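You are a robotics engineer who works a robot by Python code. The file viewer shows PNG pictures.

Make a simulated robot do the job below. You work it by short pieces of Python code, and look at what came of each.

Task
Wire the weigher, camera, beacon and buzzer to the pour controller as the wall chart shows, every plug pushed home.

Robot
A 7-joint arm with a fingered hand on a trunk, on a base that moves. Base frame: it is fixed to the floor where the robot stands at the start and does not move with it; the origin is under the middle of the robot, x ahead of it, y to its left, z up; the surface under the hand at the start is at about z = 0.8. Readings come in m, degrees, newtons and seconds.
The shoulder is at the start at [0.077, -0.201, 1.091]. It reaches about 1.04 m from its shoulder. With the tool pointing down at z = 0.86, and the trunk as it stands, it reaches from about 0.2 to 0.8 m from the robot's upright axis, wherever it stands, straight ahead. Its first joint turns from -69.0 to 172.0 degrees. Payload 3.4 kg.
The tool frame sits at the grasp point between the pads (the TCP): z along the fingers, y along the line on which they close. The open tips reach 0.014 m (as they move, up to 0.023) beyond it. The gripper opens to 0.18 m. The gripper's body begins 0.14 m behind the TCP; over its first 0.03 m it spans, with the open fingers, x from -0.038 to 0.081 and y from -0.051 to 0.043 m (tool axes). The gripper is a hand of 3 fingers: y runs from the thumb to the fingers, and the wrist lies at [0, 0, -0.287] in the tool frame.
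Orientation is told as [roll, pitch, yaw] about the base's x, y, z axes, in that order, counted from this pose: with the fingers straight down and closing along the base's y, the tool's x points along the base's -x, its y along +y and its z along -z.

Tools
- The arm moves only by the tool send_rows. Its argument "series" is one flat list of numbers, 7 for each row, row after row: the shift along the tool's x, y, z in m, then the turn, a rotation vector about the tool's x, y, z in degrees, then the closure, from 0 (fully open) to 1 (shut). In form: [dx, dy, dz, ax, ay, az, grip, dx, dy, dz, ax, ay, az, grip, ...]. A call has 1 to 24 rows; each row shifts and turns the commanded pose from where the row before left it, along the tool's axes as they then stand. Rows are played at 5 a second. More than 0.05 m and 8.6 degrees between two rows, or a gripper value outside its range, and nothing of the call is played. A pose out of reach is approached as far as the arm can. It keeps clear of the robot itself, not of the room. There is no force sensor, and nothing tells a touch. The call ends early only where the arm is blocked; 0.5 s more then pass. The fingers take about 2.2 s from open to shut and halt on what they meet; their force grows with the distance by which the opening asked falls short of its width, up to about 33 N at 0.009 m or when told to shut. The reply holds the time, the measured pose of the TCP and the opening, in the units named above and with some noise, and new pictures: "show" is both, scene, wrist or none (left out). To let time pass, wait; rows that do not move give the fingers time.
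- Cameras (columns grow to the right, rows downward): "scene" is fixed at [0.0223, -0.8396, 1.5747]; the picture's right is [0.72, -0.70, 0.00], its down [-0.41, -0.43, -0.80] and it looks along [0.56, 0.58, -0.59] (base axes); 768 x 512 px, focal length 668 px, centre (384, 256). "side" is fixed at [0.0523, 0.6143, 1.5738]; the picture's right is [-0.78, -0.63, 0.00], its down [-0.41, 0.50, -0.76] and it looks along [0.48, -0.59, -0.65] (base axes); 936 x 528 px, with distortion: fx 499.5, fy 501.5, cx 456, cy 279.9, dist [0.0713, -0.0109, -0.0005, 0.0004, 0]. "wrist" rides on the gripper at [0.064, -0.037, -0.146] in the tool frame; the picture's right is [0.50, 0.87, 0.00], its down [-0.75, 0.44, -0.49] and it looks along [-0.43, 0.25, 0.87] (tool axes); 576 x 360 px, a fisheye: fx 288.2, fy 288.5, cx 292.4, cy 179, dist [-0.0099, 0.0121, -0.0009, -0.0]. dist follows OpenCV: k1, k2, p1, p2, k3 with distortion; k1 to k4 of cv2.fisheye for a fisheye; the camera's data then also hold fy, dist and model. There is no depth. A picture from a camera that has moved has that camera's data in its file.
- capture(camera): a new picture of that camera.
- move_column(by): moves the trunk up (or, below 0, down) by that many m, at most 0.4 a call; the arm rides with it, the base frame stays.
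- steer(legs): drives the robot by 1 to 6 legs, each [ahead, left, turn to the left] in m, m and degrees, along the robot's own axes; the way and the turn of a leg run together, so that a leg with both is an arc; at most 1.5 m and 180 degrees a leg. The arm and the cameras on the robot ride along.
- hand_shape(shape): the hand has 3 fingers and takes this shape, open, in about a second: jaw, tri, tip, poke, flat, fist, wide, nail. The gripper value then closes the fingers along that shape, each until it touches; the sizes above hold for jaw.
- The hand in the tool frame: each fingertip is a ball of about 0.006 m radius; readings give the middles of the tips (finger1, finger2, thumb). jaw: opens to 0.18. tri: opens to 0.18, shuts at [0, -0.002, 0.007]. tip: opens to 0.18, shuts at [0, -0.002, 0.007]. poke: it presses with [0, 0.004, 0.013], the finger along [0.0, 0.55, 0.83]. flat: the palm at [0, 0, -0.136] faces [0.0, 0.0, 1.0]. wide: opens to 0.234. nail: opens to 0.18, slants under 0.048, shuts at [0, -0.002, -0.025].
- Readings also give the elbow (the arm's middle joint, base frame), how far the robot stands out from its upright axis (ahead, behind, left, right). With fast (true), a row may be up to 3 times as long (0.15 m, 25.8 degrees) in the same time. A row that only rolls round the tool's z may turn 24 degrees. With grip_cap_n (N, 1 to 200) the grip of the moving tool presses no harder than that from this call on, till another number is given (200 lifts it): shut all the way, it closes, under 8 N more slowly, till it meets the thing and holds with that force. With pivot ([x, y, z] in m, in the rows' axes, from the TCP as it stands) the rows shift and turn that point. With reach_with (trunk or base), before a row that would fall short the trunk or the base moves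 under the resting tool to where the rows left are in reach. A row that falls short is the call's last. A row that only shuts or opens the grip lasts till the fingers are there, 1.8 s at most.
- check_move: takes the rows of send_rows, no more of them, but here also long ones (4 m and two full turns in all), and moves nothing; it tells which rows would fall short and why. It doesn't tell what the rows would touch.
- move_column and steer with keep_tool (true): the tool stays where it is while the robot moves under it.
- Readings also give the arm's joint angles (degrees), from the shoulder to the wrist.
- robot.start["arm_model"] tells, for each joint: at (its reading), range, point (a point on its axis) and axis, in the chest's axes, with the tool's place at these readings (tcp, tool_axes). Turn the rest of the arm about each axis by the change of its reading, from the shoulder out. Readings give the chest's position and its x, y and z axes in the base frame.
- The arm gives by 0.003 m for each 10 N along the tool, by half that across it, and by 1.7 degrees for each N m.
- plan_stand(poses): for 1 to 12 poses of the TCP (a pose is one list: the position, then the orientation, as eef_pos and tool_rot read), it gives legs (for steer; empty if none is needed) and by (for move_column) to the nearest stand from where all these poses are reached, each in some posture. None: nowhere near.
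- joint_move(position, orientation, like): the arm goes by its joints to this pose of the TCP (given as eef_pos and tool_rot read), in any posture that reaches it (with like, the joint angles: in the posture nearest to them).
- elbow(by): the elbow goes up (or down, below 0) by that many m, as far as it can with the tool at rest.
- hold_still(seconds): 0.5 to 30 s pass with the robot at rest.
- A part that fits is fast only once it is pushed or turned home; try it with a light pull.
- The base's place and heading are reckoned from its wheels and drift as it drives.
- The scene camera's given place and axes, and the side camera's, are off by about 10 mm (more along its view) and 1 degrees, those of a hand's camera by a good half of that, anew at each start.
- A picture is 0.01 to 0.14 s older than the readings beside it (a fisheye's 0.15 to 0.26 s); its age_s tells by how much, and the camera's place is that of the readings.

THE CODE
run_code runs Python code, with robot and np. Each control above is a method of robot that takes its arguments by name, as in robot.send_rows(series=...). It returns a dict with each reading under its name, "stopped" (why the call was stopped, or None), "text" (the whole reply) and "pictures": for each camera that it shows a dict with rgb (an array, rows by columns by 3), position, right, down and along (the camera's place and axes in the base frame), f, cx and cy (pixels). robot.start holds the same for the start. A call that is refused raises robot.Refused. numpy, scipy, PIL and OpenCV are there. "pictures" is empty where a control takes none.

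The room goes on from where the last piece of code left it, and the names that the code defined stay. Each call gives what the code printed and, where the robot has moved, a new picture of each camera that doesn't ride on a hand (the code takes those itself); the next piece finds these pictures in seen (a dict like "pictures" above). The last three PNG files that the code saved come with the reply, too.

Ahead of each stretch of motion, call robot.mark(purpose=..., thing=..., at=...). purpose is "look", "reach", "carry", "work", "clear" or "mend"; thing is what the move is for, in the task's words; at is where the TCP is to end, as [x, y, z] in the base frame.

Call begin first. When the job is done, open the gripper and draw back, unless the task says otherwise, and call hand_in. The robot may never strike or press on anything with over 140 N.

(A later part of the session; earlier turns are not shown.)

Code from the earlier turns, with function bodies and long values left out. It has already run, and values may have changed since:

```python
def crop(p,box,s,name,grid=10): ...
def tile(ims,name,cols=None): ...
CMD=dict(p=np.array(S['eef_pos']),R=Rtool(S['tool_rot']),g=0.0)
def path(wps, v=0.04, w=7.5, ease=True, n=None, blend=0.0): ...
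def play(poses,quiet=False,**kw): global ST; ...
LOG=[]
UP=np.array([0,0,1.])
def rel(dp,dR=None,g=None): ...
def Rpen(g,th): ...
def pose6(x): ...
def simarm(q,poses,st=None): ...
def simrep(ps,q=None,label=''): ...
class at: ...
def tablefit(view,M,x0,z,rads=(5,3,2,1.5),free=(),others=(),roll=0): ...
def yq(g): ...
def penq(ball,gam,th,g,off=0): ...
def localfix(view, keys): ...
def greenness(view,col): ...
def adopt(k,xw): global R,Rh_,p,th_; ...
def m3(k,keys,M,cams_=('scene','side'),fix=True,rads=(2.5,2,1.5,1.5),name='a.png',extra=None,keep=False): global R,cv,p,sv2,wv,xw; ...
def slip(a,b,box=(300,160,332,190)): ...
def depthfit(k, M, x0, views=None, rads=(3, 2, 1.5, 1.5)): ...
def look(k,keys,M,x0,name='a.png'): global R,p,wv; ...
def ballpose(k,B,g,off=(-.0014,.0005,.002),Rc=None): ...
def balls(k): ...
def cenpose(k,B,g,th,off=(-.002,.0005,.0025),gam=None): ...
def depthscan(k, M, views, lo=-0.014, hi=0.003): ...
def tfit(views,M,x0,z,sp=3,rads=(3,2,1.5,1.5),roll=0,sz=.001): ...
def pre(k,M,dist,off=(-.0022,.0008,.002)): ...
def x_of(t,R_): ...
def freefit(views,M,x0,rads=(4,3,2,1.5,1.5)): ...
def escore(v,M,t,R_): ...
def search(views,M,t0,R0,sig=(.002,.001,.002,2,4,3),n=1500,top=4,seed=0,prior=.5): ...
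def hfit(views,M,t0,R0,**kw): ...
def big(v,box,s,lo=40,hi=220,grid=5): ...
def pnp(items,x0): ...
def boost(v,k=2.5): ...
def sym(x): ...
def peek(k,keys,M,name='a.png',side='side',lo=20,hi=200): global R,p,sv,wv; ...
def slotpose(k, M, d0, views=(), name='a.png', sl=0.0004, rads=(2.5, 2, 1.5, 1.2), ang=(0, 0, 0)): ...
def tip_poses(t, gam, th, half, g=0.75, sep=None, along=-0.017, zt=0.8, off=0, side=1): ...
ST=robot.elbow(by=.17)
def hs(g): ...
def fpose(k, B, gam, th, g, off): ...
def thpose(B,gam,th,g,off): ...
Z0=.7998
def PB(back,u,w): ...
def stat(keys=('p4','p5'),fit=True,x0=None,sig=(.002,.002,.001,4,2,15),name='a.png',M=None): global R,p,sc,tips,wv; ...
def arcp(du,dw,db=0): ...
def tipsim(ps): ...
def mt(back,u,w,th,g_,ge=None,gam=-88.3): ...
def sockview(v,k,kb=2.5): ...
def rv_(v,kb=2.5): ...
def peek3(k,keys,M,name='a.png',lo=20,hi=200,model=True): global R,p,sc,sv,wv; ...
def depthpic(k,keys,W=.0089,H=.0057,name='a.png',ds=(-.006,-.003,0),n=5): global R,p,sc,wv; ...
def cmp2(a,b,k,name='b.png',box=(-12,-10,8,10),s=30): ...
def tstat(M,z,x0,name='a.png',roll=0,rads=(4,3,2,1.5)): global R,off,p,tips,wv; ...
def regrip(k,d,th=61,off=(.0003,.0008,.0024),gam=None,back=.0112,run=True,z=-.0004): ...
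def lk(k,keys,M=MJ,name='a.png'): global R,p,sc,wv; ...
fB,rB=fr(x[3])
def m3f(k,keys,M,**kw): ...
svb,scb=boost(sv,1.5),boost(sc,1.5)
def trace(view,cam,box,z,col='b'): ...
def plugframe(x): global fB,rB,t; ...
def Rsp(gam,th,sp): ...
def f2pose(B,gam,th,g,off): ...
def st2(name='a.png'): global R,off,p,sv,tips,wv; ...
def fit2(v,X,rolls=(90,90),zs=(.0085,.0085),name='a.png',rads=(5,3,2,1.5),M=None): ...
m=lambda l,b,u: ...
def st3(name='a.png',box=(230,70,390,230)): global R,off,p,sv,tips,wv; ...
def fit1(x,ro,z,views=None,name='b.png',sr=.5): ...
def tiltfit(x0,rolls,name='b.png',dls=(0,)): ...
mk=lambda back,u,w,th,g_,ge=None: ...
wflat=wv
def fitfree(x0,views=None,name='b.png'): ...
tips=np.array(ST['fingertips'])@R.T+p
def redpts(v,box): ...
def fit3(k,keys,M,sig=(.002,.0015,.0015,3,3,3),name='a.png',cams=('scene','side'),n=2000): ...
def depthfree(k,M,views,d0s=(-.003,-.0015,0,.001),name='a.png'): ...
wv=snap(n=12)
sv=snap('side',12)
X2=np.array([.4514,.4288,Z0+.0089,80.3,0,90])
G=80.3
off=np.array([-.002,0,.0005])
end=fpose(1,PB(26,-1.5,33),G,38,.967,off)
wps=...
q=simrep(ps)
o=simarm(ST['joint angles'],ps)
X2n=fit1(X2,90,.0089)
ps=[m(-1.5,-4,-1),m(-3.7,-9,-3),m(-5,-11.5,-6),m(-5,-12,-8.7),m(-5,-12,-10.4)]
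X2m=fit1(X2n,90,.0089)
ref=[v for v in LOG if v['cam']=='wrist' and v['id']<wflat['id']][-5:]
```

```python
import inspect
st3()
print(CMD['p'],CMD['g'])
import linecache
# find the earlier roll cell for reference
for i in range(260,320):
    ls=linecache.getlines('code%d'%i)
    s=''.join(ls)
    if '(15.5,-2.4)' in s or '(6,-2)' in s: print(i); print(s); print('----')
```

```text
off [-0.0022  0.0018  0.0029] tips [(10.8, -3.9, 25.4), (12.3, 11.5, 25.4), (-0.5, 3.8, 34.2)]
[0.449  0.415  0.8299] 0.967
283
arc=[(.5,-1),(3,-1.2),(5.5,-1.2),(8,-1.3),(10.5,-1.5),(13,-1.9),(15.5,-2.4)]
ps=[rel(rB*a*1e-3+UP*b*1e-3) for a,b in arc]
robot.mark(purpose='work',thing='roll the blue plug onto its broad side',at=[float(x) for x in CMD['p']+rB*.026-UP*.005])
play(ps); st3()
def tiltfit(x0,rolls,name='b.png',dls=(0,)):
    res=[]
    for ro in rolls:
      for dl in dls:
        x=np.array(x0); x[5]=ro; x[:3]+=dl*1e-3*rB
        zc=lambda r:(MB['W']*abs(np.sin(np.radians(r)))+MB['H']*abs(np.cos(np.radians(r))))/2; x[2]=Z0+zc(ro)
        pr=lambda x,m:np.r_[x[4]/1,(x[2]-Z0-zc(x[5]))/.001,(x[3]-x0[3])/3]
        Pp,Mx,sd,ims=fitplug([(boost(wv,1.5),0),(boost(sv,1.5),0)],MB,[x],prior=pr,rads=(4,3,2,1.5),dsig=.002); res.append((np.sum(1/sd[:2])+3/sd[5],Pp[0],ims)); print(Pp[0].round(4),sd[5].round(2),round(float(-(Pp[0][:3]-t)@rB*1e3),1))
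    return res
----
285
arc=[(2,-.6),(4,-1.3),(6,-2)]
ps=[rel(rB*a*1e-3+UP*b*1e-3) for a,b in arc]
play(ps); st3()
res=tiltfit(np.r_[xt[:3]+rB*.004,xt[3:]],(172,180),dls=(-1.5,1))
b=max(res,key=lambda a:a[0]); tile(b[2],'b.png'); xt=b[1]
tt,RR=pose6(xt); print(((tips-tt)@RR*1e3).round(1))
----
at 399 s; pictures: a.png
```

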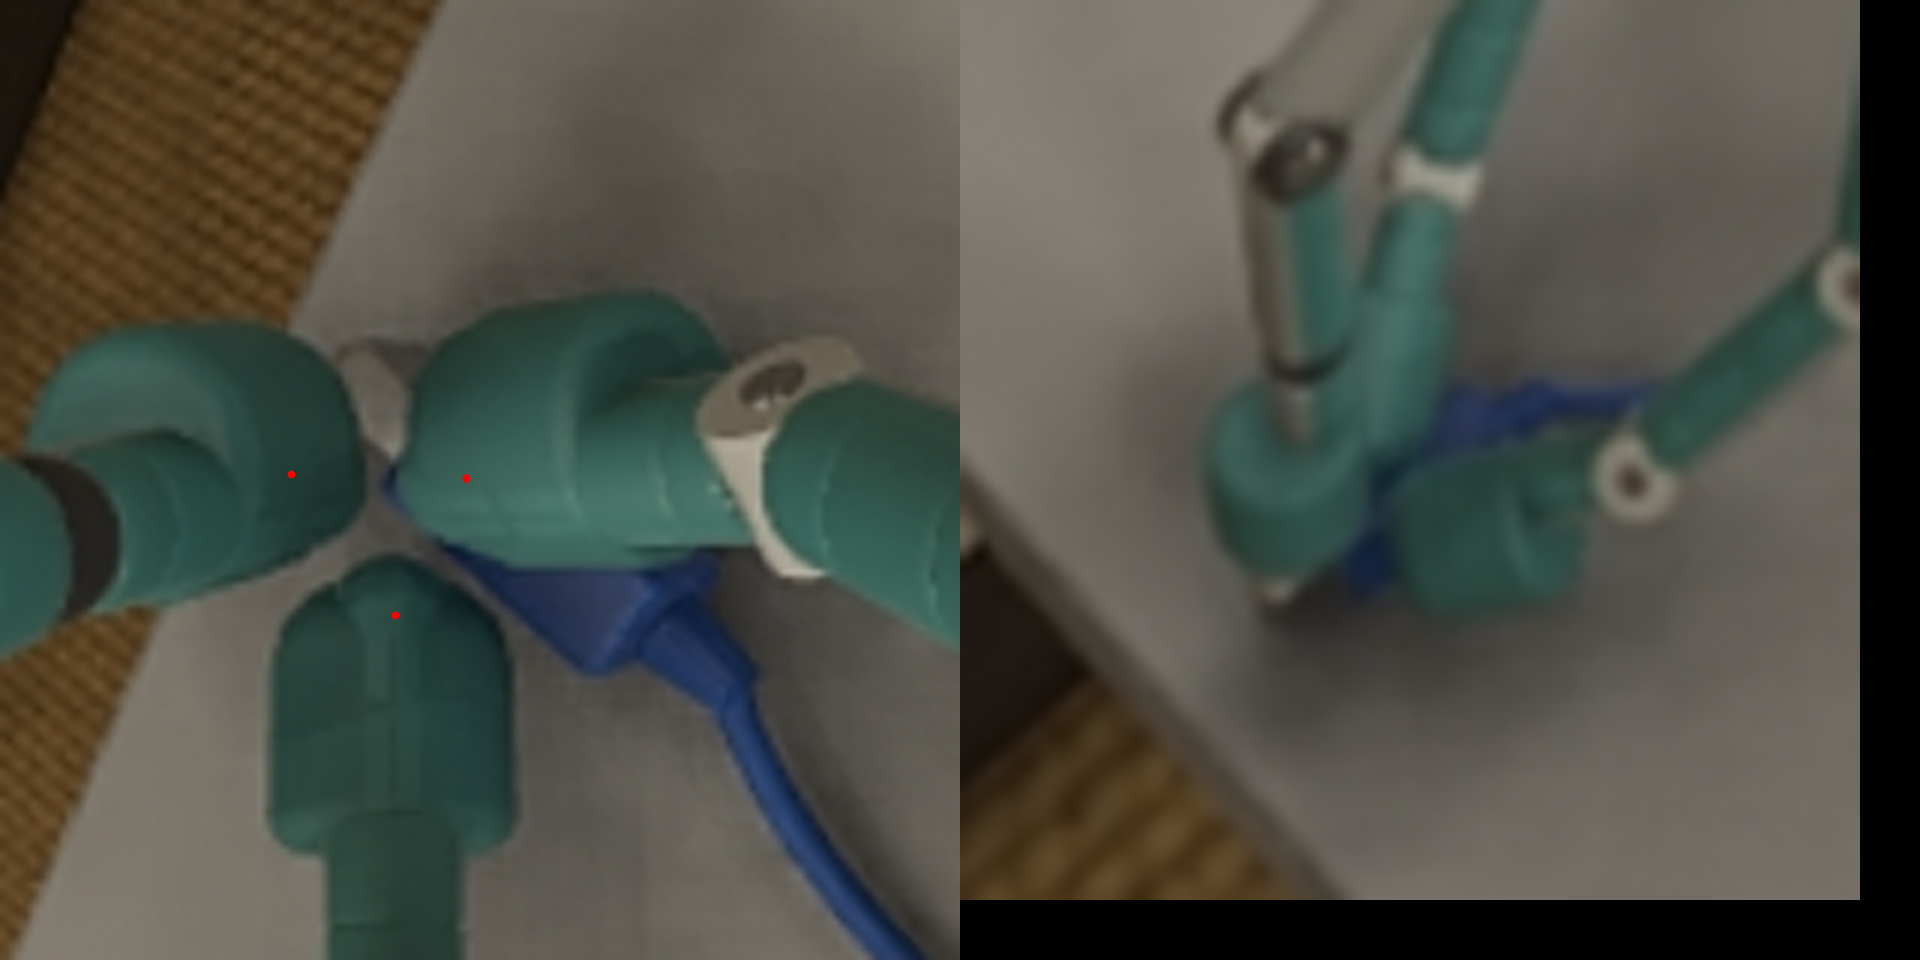

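```python
arc=[(.5,-1),(3,-1.2),(5.5,-1.2),(8,-1.3),(10.5,-1.5),(13,-1.9),(15.5,-2.4)]
ps=[rel(rB*a*1e-3+UP*b*1e-3) for a,b in arc]
simrep(ps)
robot.mark(purpose='work',thing='roll the blue plug onto its broad side',at=[float(x) for x in CMD['p']+rB*.0215-UP*.0044])
play(ps); st3()
res=tiltfit(np.r_[X2m[:3]+rB*.009,X2m[3:]],(125,140,155),dls=(-2,1))
b=max(res,key=lambda a:a[0]); tile(b[2],'b.png'); xt=b[1]
tt,RR=pose6(xt); print(((tips-tt)@RR*1e3).round(1))
```

```text
7 rows end [  95.   -7.  -88.   81. -102.   54.    9.] elb [ 0.45 -0.12  1.05] low 1.05 marg [ 75.  15.  59.  61.  61.  60. 160.] err 0.0 dq 0.0
t 400.6 pos [0.4619, 0.4137, 0.8294] rot [-37.7, -0.1, 170.2] w 0.007 stop None
  tips [[0.0097, 0.006, 0.0083], [-0.0084, 0.0033, 0.0068], [0.0002, -0.0109, 0.0069]] q [95.1, -7.9, -87.6, 80.5, -102.3, 54.9, 9.7]
  err mm [-2.3535  1.2849  1.9029] deg [-0.28  0.15 -0.1 ]
off [-0.0027  0.0012  0.0008] tips [(12.6, -20.8, 18.3), (11.4, -2.7, 21.1), (0.1, -11.3, 29.7)]
[  0.4566   0.4273   0.8102  83.8792  -0.0894 112.49  ] 1.66 -4.0
[  0.4634   0.424    0.811   76.3649  -0.0716 124.0944] 3.05 -11.3
[  0.4601   0.4251   0.8092  78.5729  -0.2368 154.166 ] 4.56 -7.8
[  0.4634   0.4241   0.8091  72.5306  -0.7574 154.3971] 3.54 -11.2
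[  0.4636   0.4239   0.8094  71.894   -0.8184 149.0511] 2.96 -11.4
[  0.4636   0.4239   0.8095  71.9223  -0.8382 148.7393] 2.82 -11.5
[[ -8.5  13.7  -1.9]
 [ -9.9  -0.3 -13.7]
 [  2.7  10.  -17.3]]
at 401 s; pictures: scene, side, a.png, b.png
```

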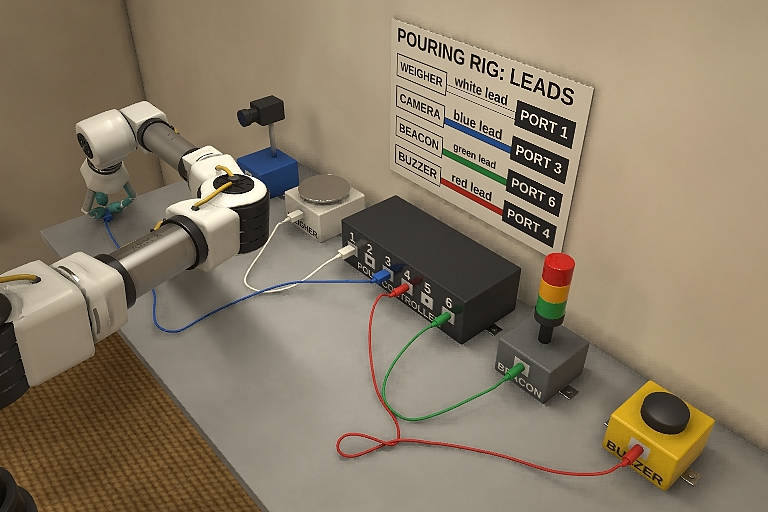

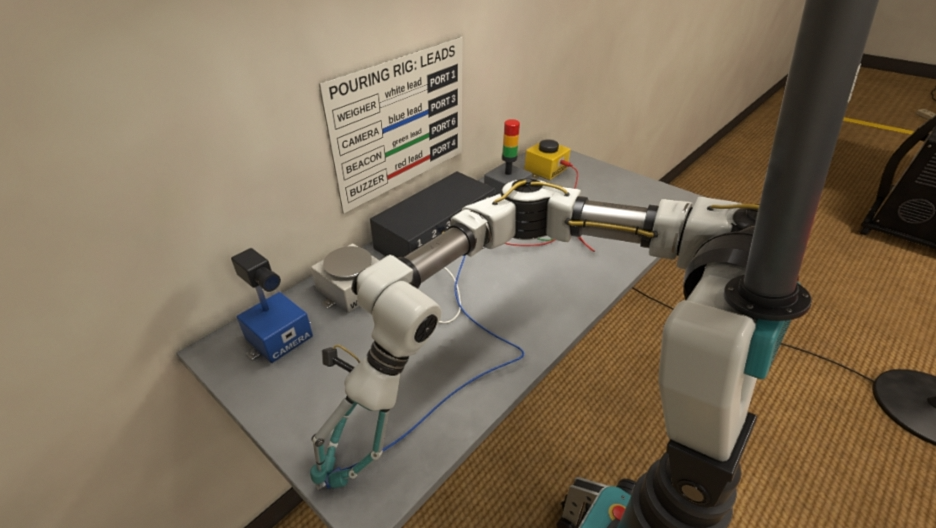

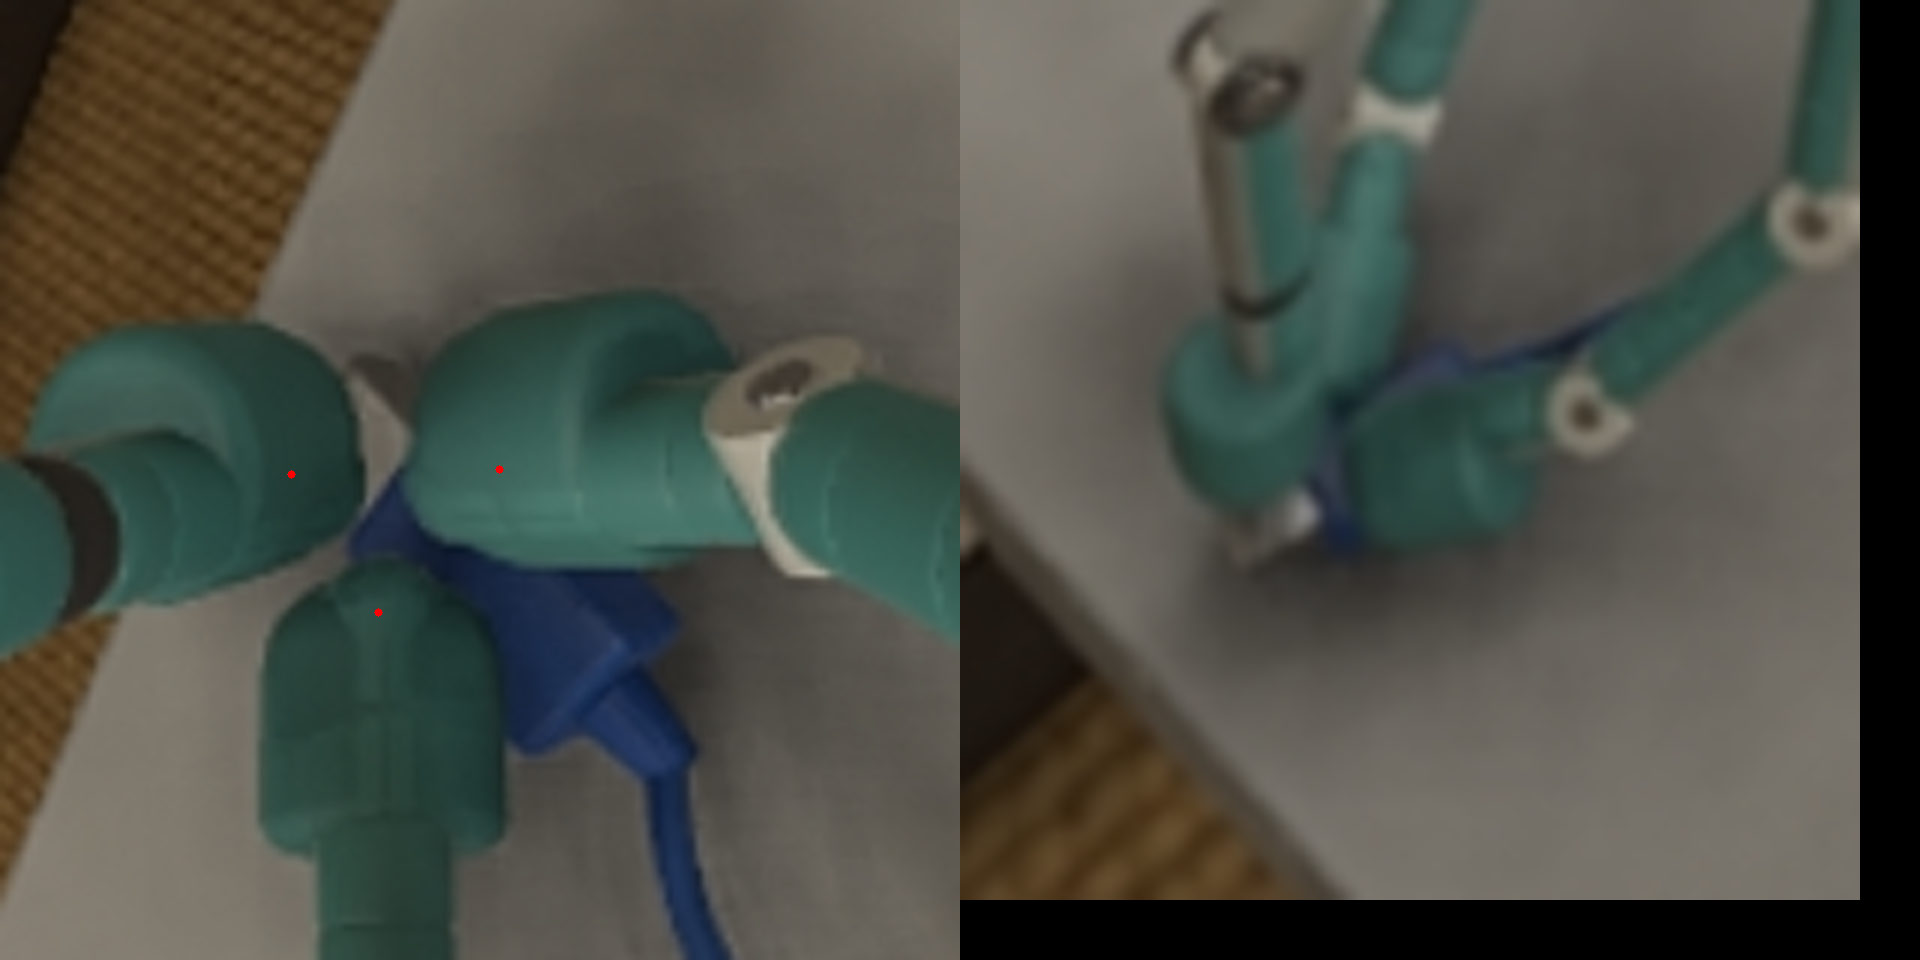

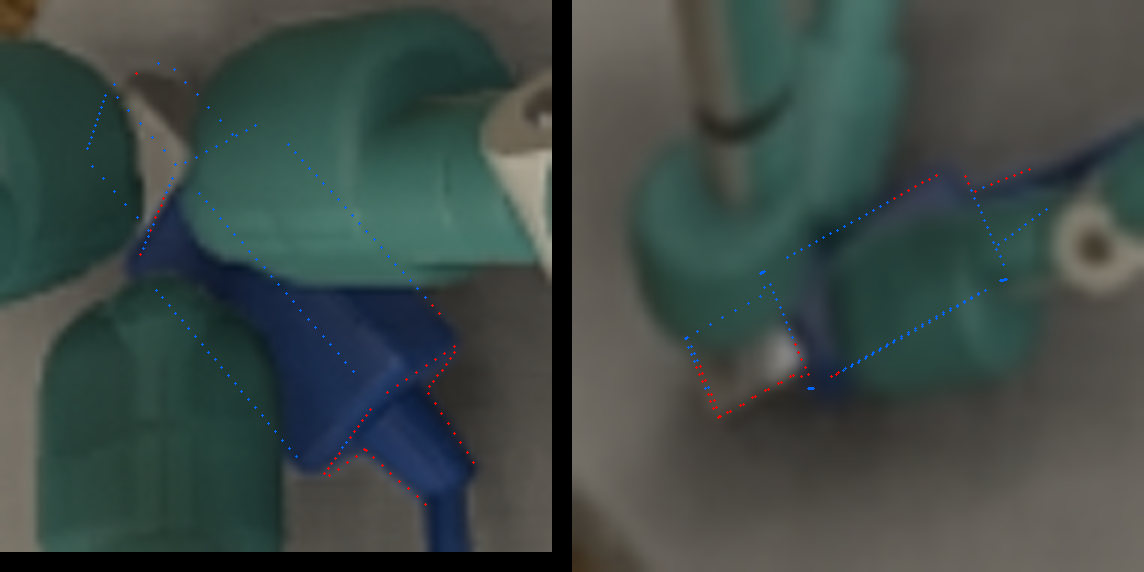

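```python
arc=[(2,-.6),(4,-1.3),(6,-2)]
ps=[rel(rB*a*1e-3+UP*b*1e-3) for a,b in arc]
play(ps); st3()
res=tiltfit(np.r_[xt[:3]+rB*.002,xt[3:]],(165,172,180),dls=(-1.5,1))
b=max(res,key=lambda a:a[0]); tile(b[2],'b.png'); xt=b[1]
tt,RR=pose6(xt); print(((tips-tt)@RR*1e3).round(1))
```

```text
t 402.6 pos [0.4671, 0.413, 0.828] rot [-38.0, -0.2, 170.3] w 0.0071 stop None
  tips [[0.0068, 0.0052, 0.0063], [-0.0081, 0.0044, 0.0067], [0.0002, -0.0109, 0.0069]] q [94.8, -7.8, -87.5, 79.8, -101.8, 54.7, 8.6]
  err mm [-3.0677  1.5958  2.5029] deg [0.03 0.2  0.  ]
off [-0.0042  0.0016  0.0018] tips [(13.1, -22.4, 19.3), (12.2, -7.5, 19.5), (-0.0, -15.8, 28.7)]
[  0.4656   0.4232   0.8087  70.2834   0.2804 156.7417] 3.75 -13.6
[  0.4653   0.4239   0.807   73.04    -0.1044 173.2978] 1.54 -13.1
[  0.4637   0.4244   0.8066  73.1622  -0.2588 174.9573] 1.8 -11.5
[  0.4653   0.4239   0.807   73.0468  -0.1016 173.3421] 1.54 -13.1
[  0.4637   0.4244   0.8066  73.1706  -0.2517 174.8838] 1.76 -11.5
[  0.4653   0.4239   0.8069  73.0576  -0.1673 173.8494] 1.6 -13.1
[[ -9.5  11.8 -11. ]
 [-10.5  -2.9 -12.8]
 [  2.6   4.7 -21.2]]
at 403 s; pictures: scene, side, a.png, b.png
```

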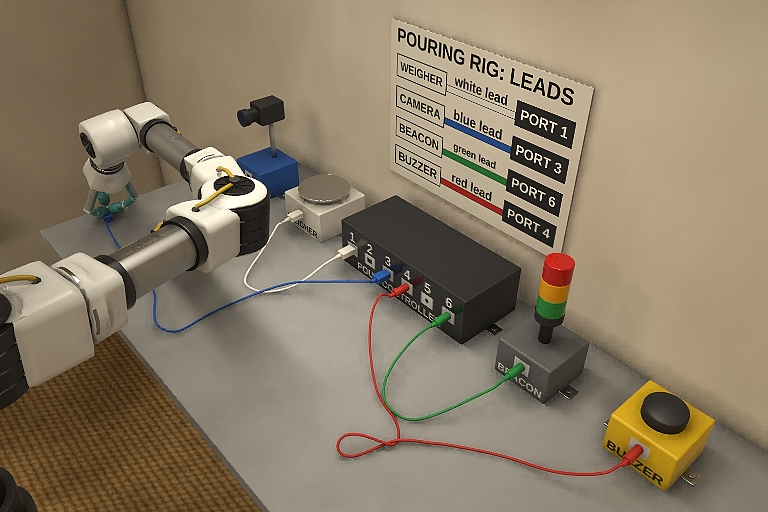

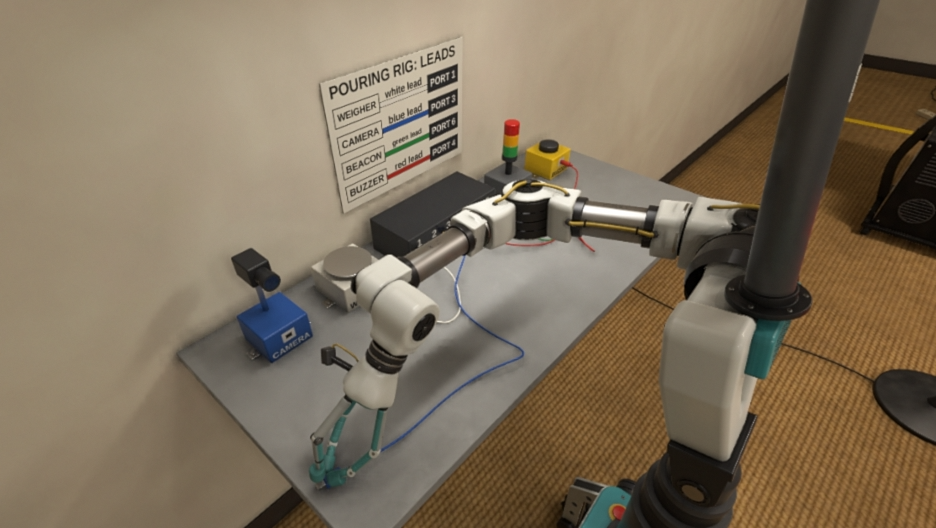

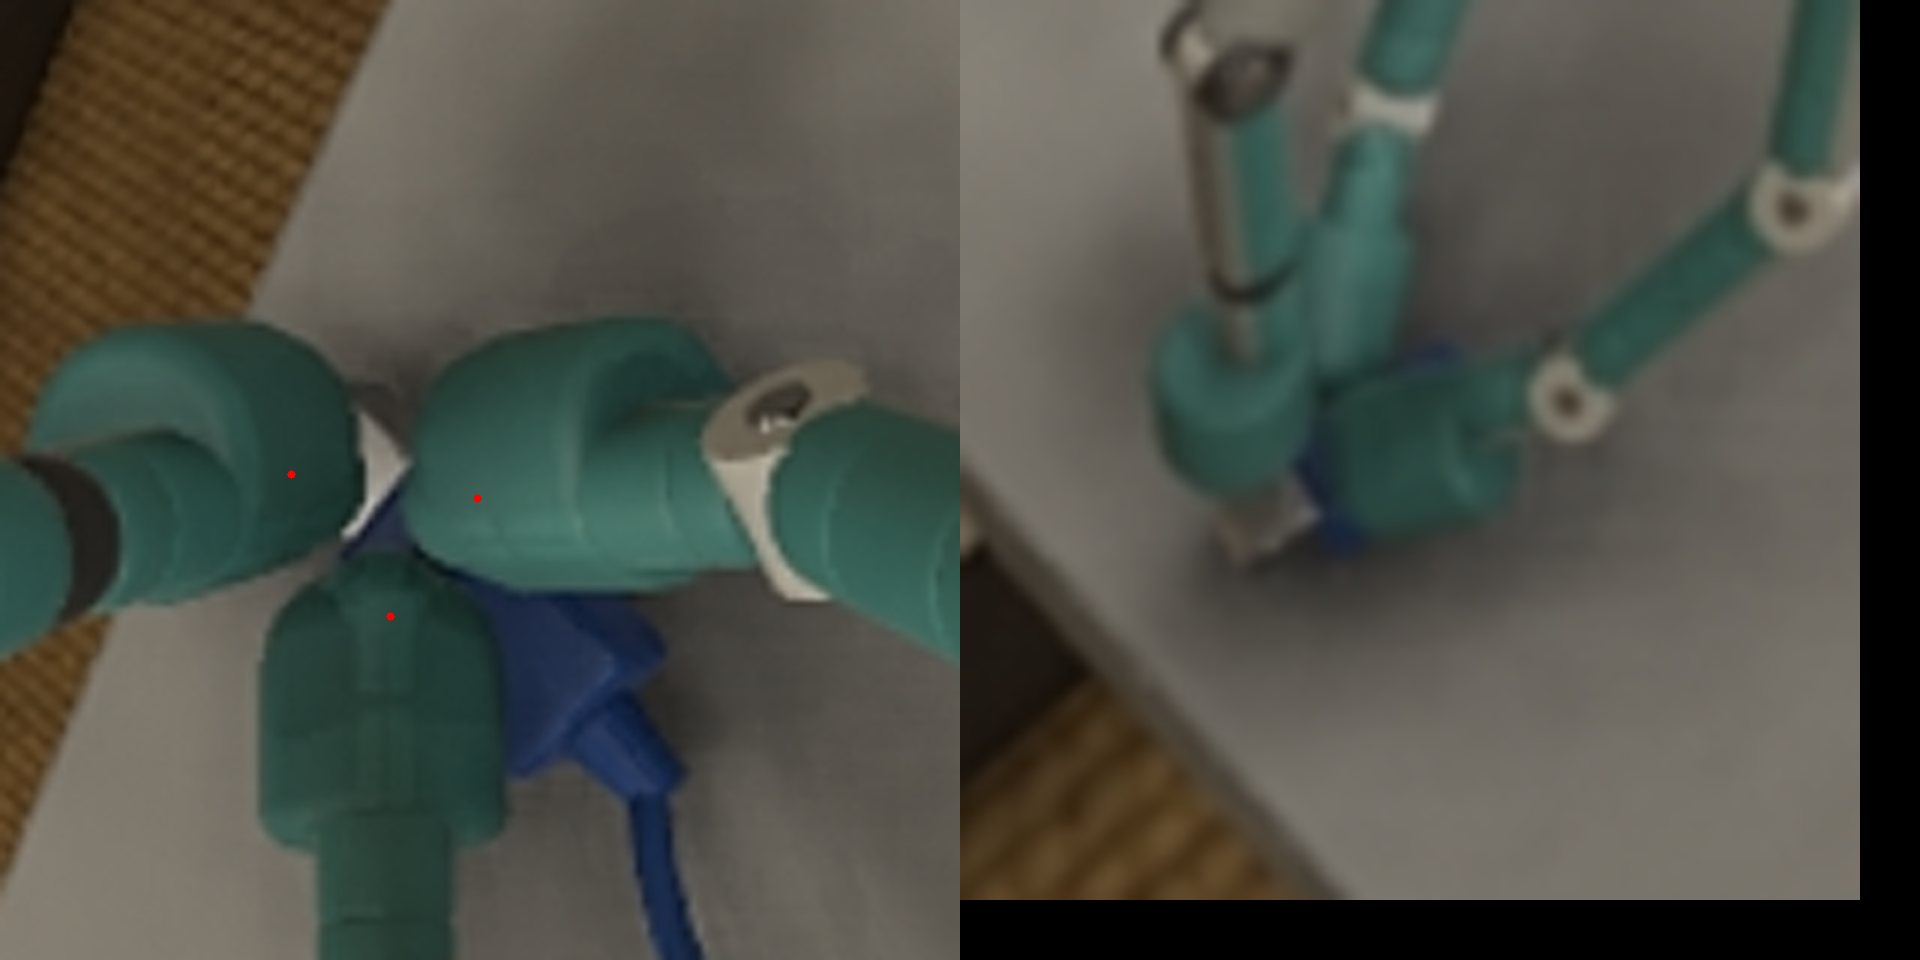

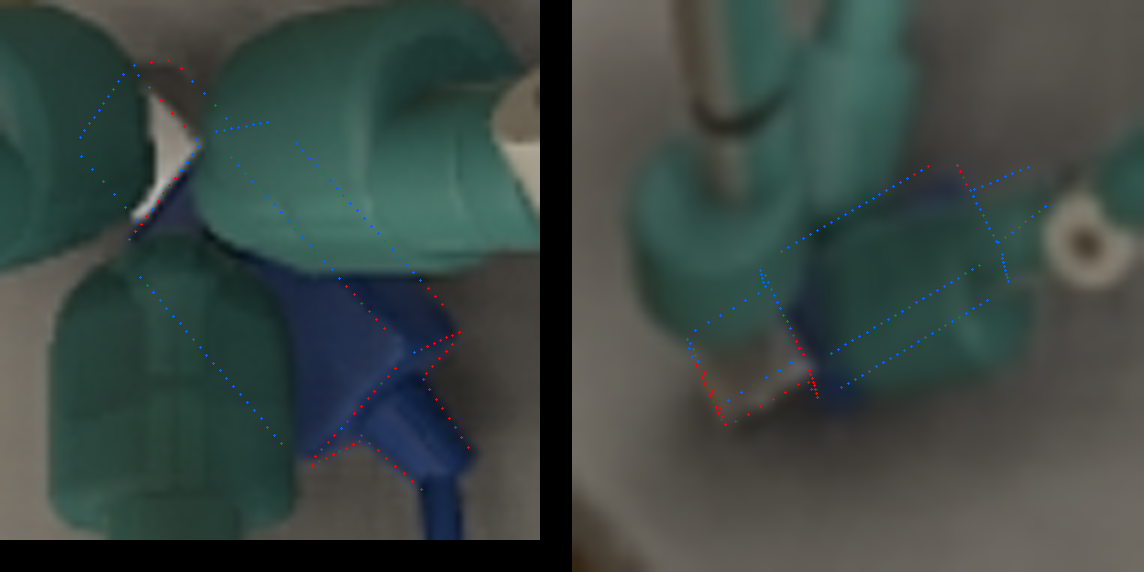

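```python
X2f=np.r_[xt[:2],Z0+.0063,73.1,0,0]; plugframe(X2f)
robot.mark(purpose='reach',thing='blue plug',at=[float(x) for x in penq(PB(27,0,6.5),73.1,54,.83,off)[0]])
ps=[m(0,0,1.5),m(0,0,3.5),m(-1.5,.5,5.5)]
play(ps); st3()
res=tiltfit(np.r_[xt[:3],xt[3:]],(160,170,178),dls=(-1.5,1))
b=max(res,key=lambda a:a[0]); tile(b[2],'b.png'); xt=b[1]
tt,RR=pose6(xt); print(((tips-tt)@RR*1e3).round(1))
```

```text
t 403.8 pos [0.4709, 0.4111, 0.8327] rot [-37.8, -0.2, 170.3] w 0.0066 stop None
  tips [[0.0084, 0.005, 0.0078], [-0.0091, 0.0092, 0.0079], [0.0002, -0.0109, 0.0069]] q [95.2, -7.8, -87.1, 79.5, -101.4, 55.1, 8.3]
  err mm [-0.5576  0.6103  1.7029] deg [-0.16  0.23  0.  ]
off [-0.0019  0.0022  0.0006] tips [(7.6, -15.5, 22.6), (13.0, 1.4, 20.0), (-3.3, -5.9, 33.1)]
[  0.4639   0.4242   0.807   72.7317  -0.6761 173.1683] 1.39 1.4
[  0.4652   0.4239   0.8073  72.3622  -1.0534 172.415 ] 1.36 0.0
[  0.4639   0.4242   0.807   72.7365  -0.676  173.1914] 1.39 1.4
[  0.4653   0.4239   0.8073  72.3623  -1.0662 172.5025] 1.36 -0.0
[  0.4639   0.4242   0.807   72.7424  -0.678  173.2366] 1.39 1.4
[  0.4639   0.4242   0.807   72.7409  -0.6763 173.2271] 1.4 1.4
[[ -7.2  18.7 -13.4]
 [-12.8   1.6 -12.8]
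 [  3.7  10.3 -24.8]]
at 404 s; pictures: scene, side, a.png, b.png
```

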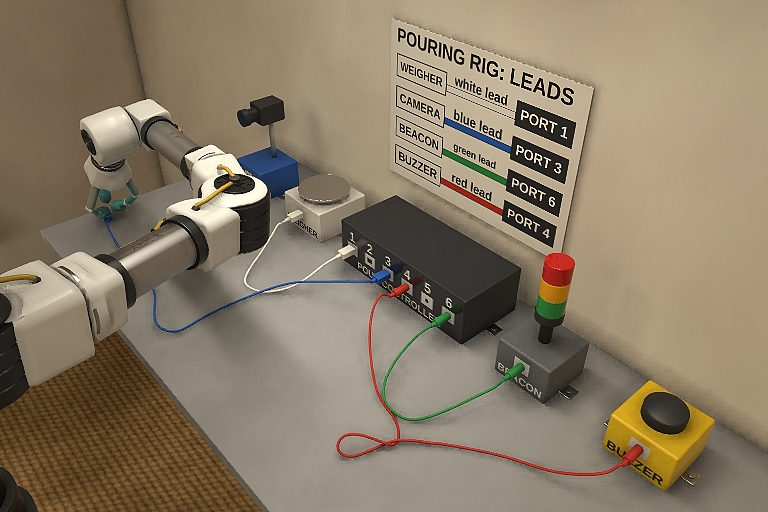

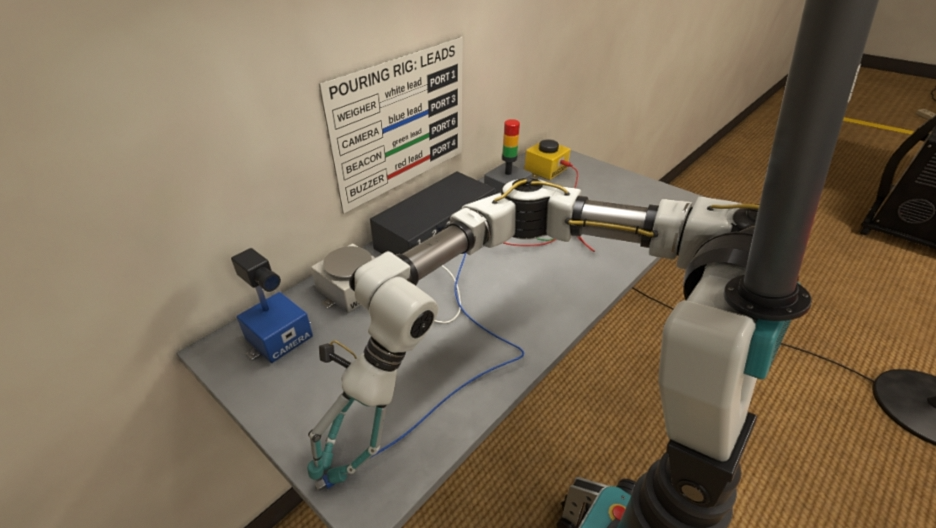

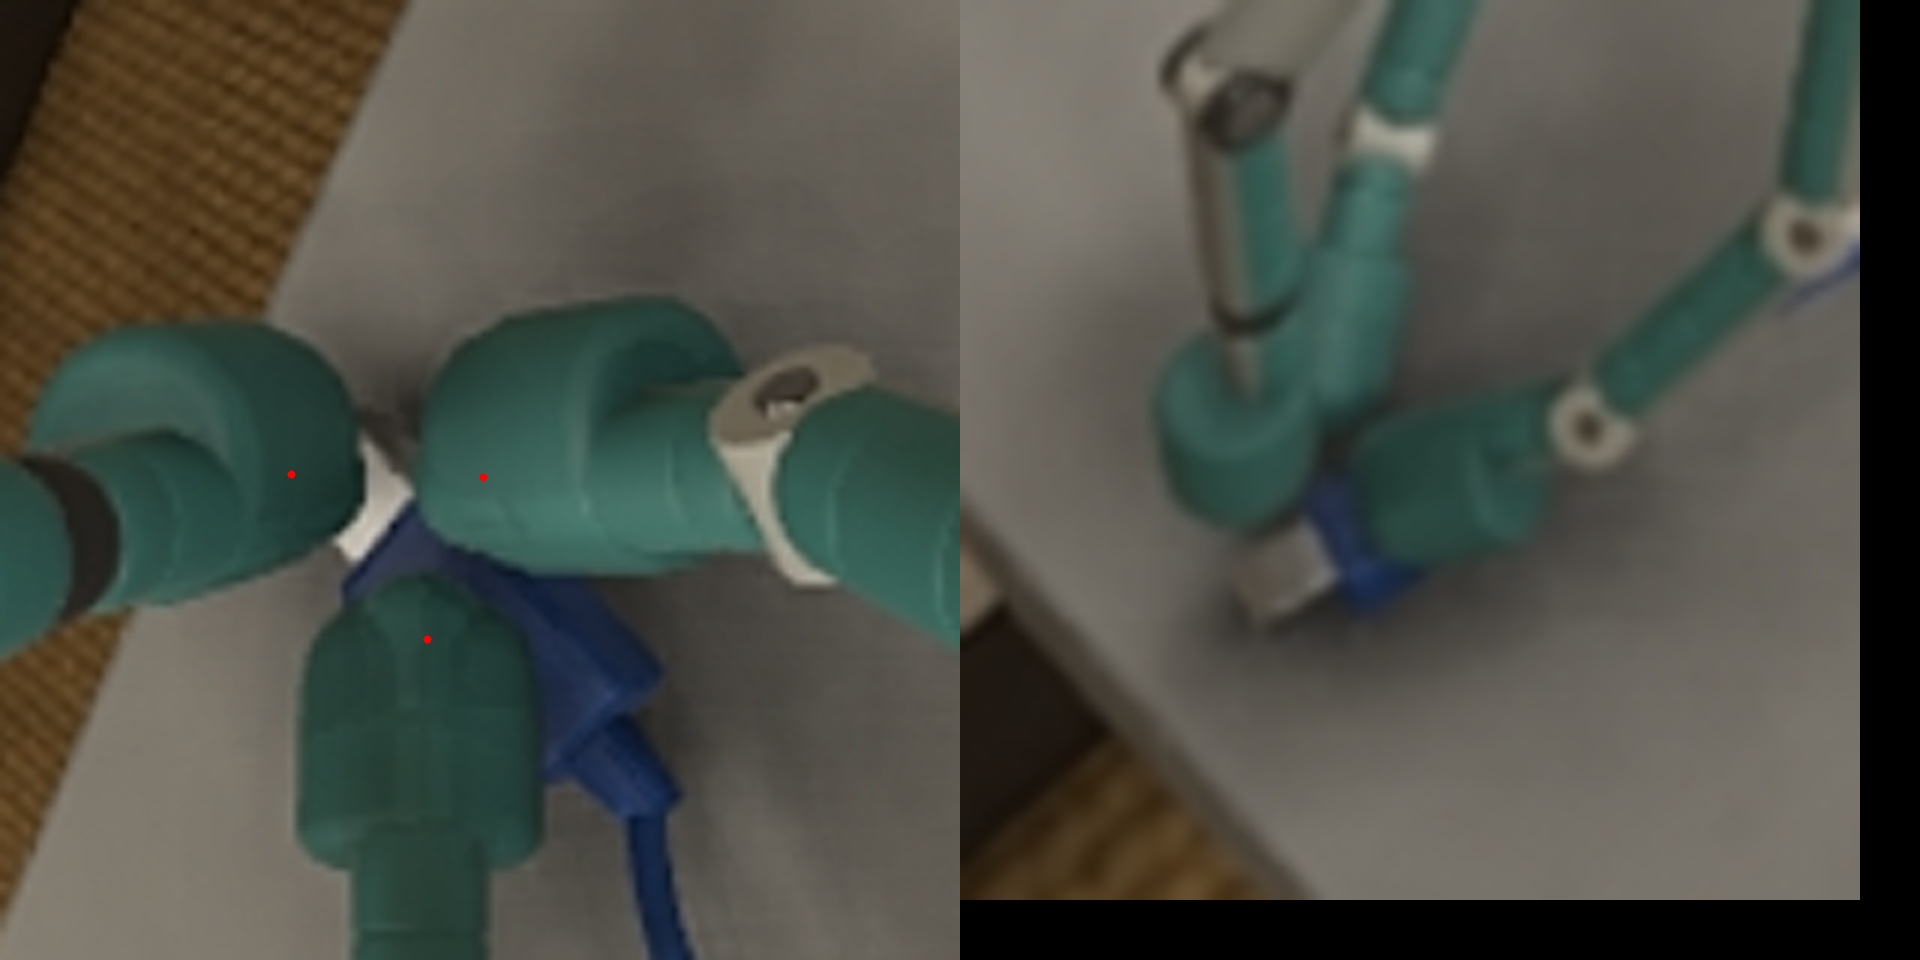

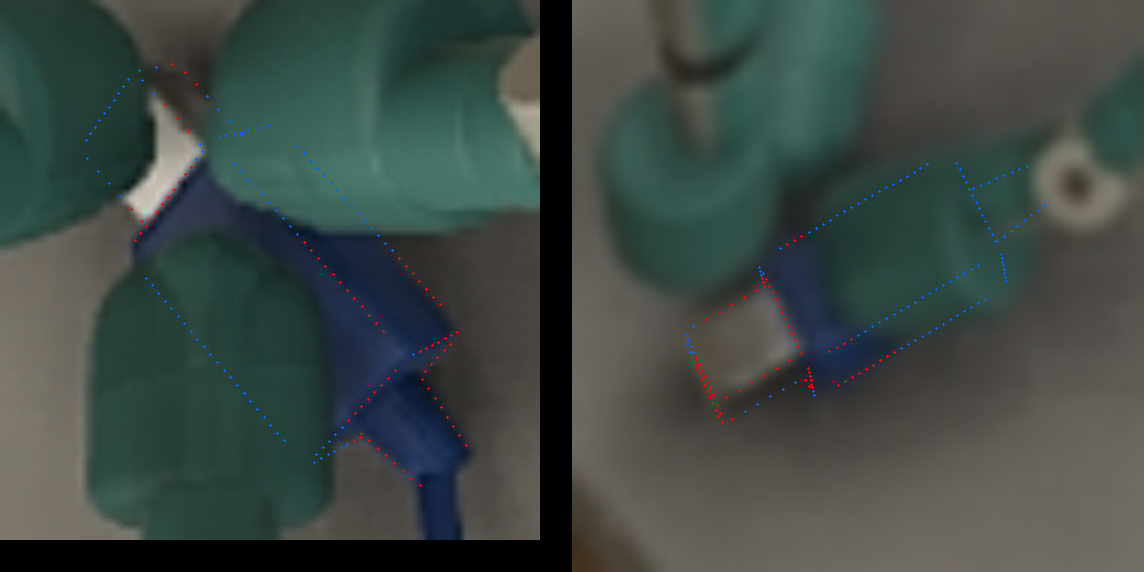

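```python
X2f=np.r_[0.4645,0.4241,Z0+.0063,72.7,0,0]; plugframe(X2f)
off=np.array([-.002,.0012,.0008])
mk=lambda back,u,w,th,g_,ge=None,G=72.7:(lambda a:(a[0],a[1],g_))(penq(PB(back,u,w),G,th,g_ if ge is None else ge,off))
ps=[mk(9.5,-5.5,25,38.3,.94,.96,79.3),mk(11,-3,25,39,.90,.935,77.5),mk(12,-.5,24.5,40.5,.86,.90,75.5),mk(14,1,23,43,.82,.85,73.5)]
ps2=[mk(18,1.2,19,47,.82),mk(22.5,1.2,13.5,51,.82),mk(25.5,1.2,9.5,53.3,.82),mk(26.5,1.2,8,54,.82)]
simrep(ps+ps2); tipsim([(CMD['p'],CMD['R'],CMD['g'])]+ps+ps2)
print([(g,round(yq(g),4),round(hs(g),4)) for g in (.967,.94,.92,.9,.86,.82)])
```

```text
8 rows end [  90.    1.  -90.   97. -129.   43.   36.] elb [ 0.45 -0.17  1.02] low 1.02 marg [ 74.  16.  57.  47.  35.  61. 136.] err 0.0 dq 6.0
[(9, -16.8, 23.6), (11, 0.1, 23.6), (-1, -6.9, 31.4)]
[(9, -16.1, 24.0), (11, 5.0, 24.0), (-4, -3.9, 34.2)]
[(11, -16.7, 23.5), (13, 10.6, 23.5), (-6, -1.5, 37.4)]
[(12, -17.3, 22.8), (14, 16.2, 22.8), (-9, 0.5, 40.8)]
[(14, -18.9, 21.6), (15, 20.8, 21.6), (-11, 1.3, 44.4)]
[(18, -18.7, 18.7), (18, 21.1, 18.7), (-6, 1.2, 43.2)]
[(22, -18.7, 13.2), (22, 21.1, 13.2), (0, 1.2, 39.3)]
[(25, -18.7, 9.2), (25, 21.1, 9.2), (4, 1.2, 36.2)]
[(26, -18.7, 7.7), (26, 21.1, 7.7), (5, 1.2, 35.0)]
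[(0.967, 0.0047, 0.0085), (0.94, 0.006, 0.0106), (0.92, 0.007, 0.0122), (0.9, 0.0081, 0.0137), (0.86, 0.0101, 0.0168), (0.82, 0.0121, 0.0199)]
at 404 s; pictures: none, as the robot has not moved
```

```python
ps=[mk(9.5,-6,27,38.3,.95,.96,79.5),mk(11,-4,28,39,.905,.94,77.8),mk(12,-1,27.5,40.5,.86,.90,75.8),mk(14,1,24.5,43,.82,.84,73.5)]
play(ps); st3()
X2g=fit1(X2f,0,.0062,sr=4)
```

```text
t 405.2 pos [0.4618, 0.415, 0.838] rot [-42.9, -0.4, 163.5] w 0.0322 stop None
  tips [[0.0206, 0.0112, 0.0074], [-0.0187, 0.0101, 0.0066], [0.0001, -0.0221, 0.0068]] q [95.6, -6.5, -88.0, 86.9, -112.2, 52.2, 25.2]
  err mm [-0.6278  1.6388  2.1787] deg [0.02 0.41 0.  ]
off [-0.0015  0.0016  0.0012] tips [(12.6, -19.9, 24.0), (12.9, 19.4, 25.6), (-11.1, 0.8, 47.3)]
[ 0.4643  0.4248  0.8059 73.014  -0.3303 -3.1647] 11215
[ 0.4643  0.4248  0.8059 73.0145 -0.3304 -3.1611] 11215
[ 0.4643  0.4248  0.8059 73.0196 -0.3301 -3.1332] 11219
tips rel plug (back,left,up) [(13.3, -20.2, 24.0), (13.4, 19.0, 25.6), (-10.5, 0.3, 47.3)]
at 405 s; pictures: scene, side, a.png, b.png
```

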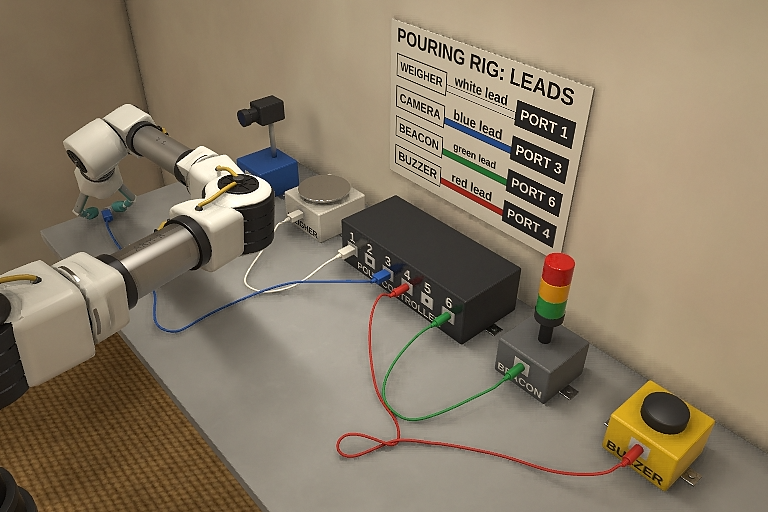

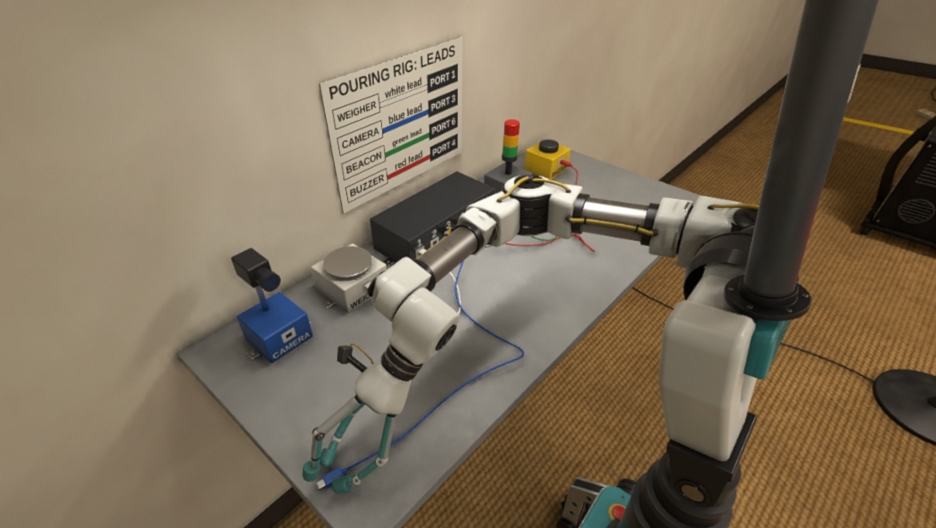

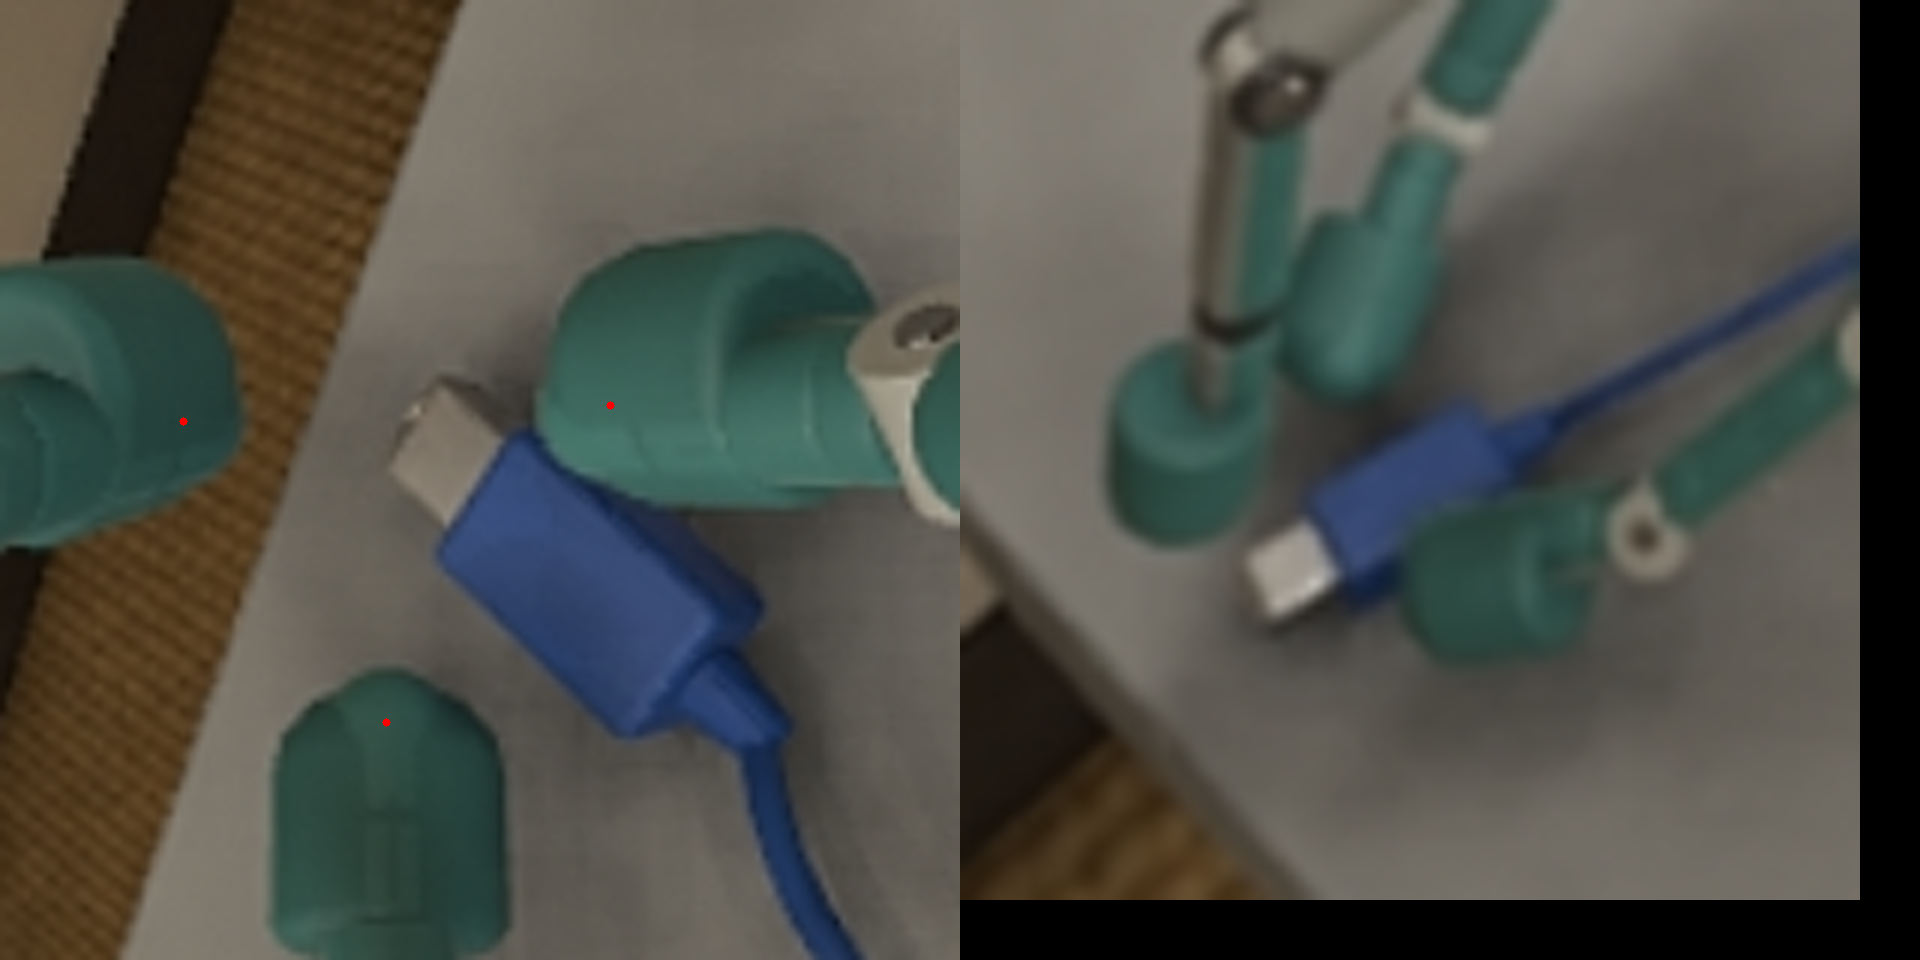

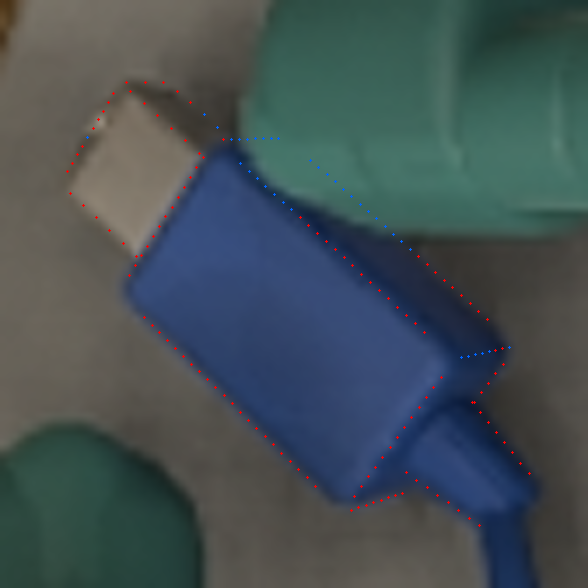

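```python
plugframe(X2g); off=np.array([-.0017,.0010,.0011])
mk=lambda back,u,w,th,g_,ge=None,G=73.0:(lambda a:(a[0],a[1],g_))(penq(PB(back,u,w),G,th,g_ if ge is None else ge,off))
ps2=[mk(18,1.2,20,46.5,.82),mk(22,1.2,14.5,50,.82),mk(25,1.2,10,52.7,.82),mk(26.3,1.2,7.8,53.7,.83),mk(26.6,1.2,7.0,54,.84)]
simrep(ps2)
play(ps2); st3()
X2h=fit1(X2g,0,.0062,sr=2)
```

```text
5 rows end [  90.    1.  -90.   98. -129.   43.   35.] elb [ 0.46 -0.17  1.02] low 1.02 marg [ 76.  19.  57.  46.  35.  66. 137.] err 0.0 dq 5.0
t 406.8 pos [0.4543, 0.3997, 0.8183] rot [-53.6, -0.4, 163.1] w 0.0289 stop None
  tips [[0.0166, 0.0097, 0.0065], [-0.0164, 0.0097, 0.0066], [0.0, -0.0206, 0.0067]] q [90.2, 0.2, -89.6, 97.5, -128.9, 44.1, 35.9]
  err mm [-3.1072 -0.2245 -0.1975] deg [-0.27  0.5   0.1 ]
off [-0.0034  0.0018 -0.0001] tips [(25.5, -13.5, 6.8), (25.5, 19.5, 7.0), (7.5, 3.0, 31.2)]
[ 0.4624  0.4262  0.8056 73.0661 -0.2707 -0.4407] 12210
[ 0.4624  0.4262  0.8056 73.0662 -0.273  -0.4349] 12211
[ 0.4658  0.4248  0.806  76.1934 -0.1089  0.9443] 4751
tips rel plug (back,left,up) [(26.4, -15.6, 6.8), (26.3, 17.4, 7.0), (8.3, 0.8, 31.2)]
at 407 s; pictures: scene, side, a.png, b.png
```

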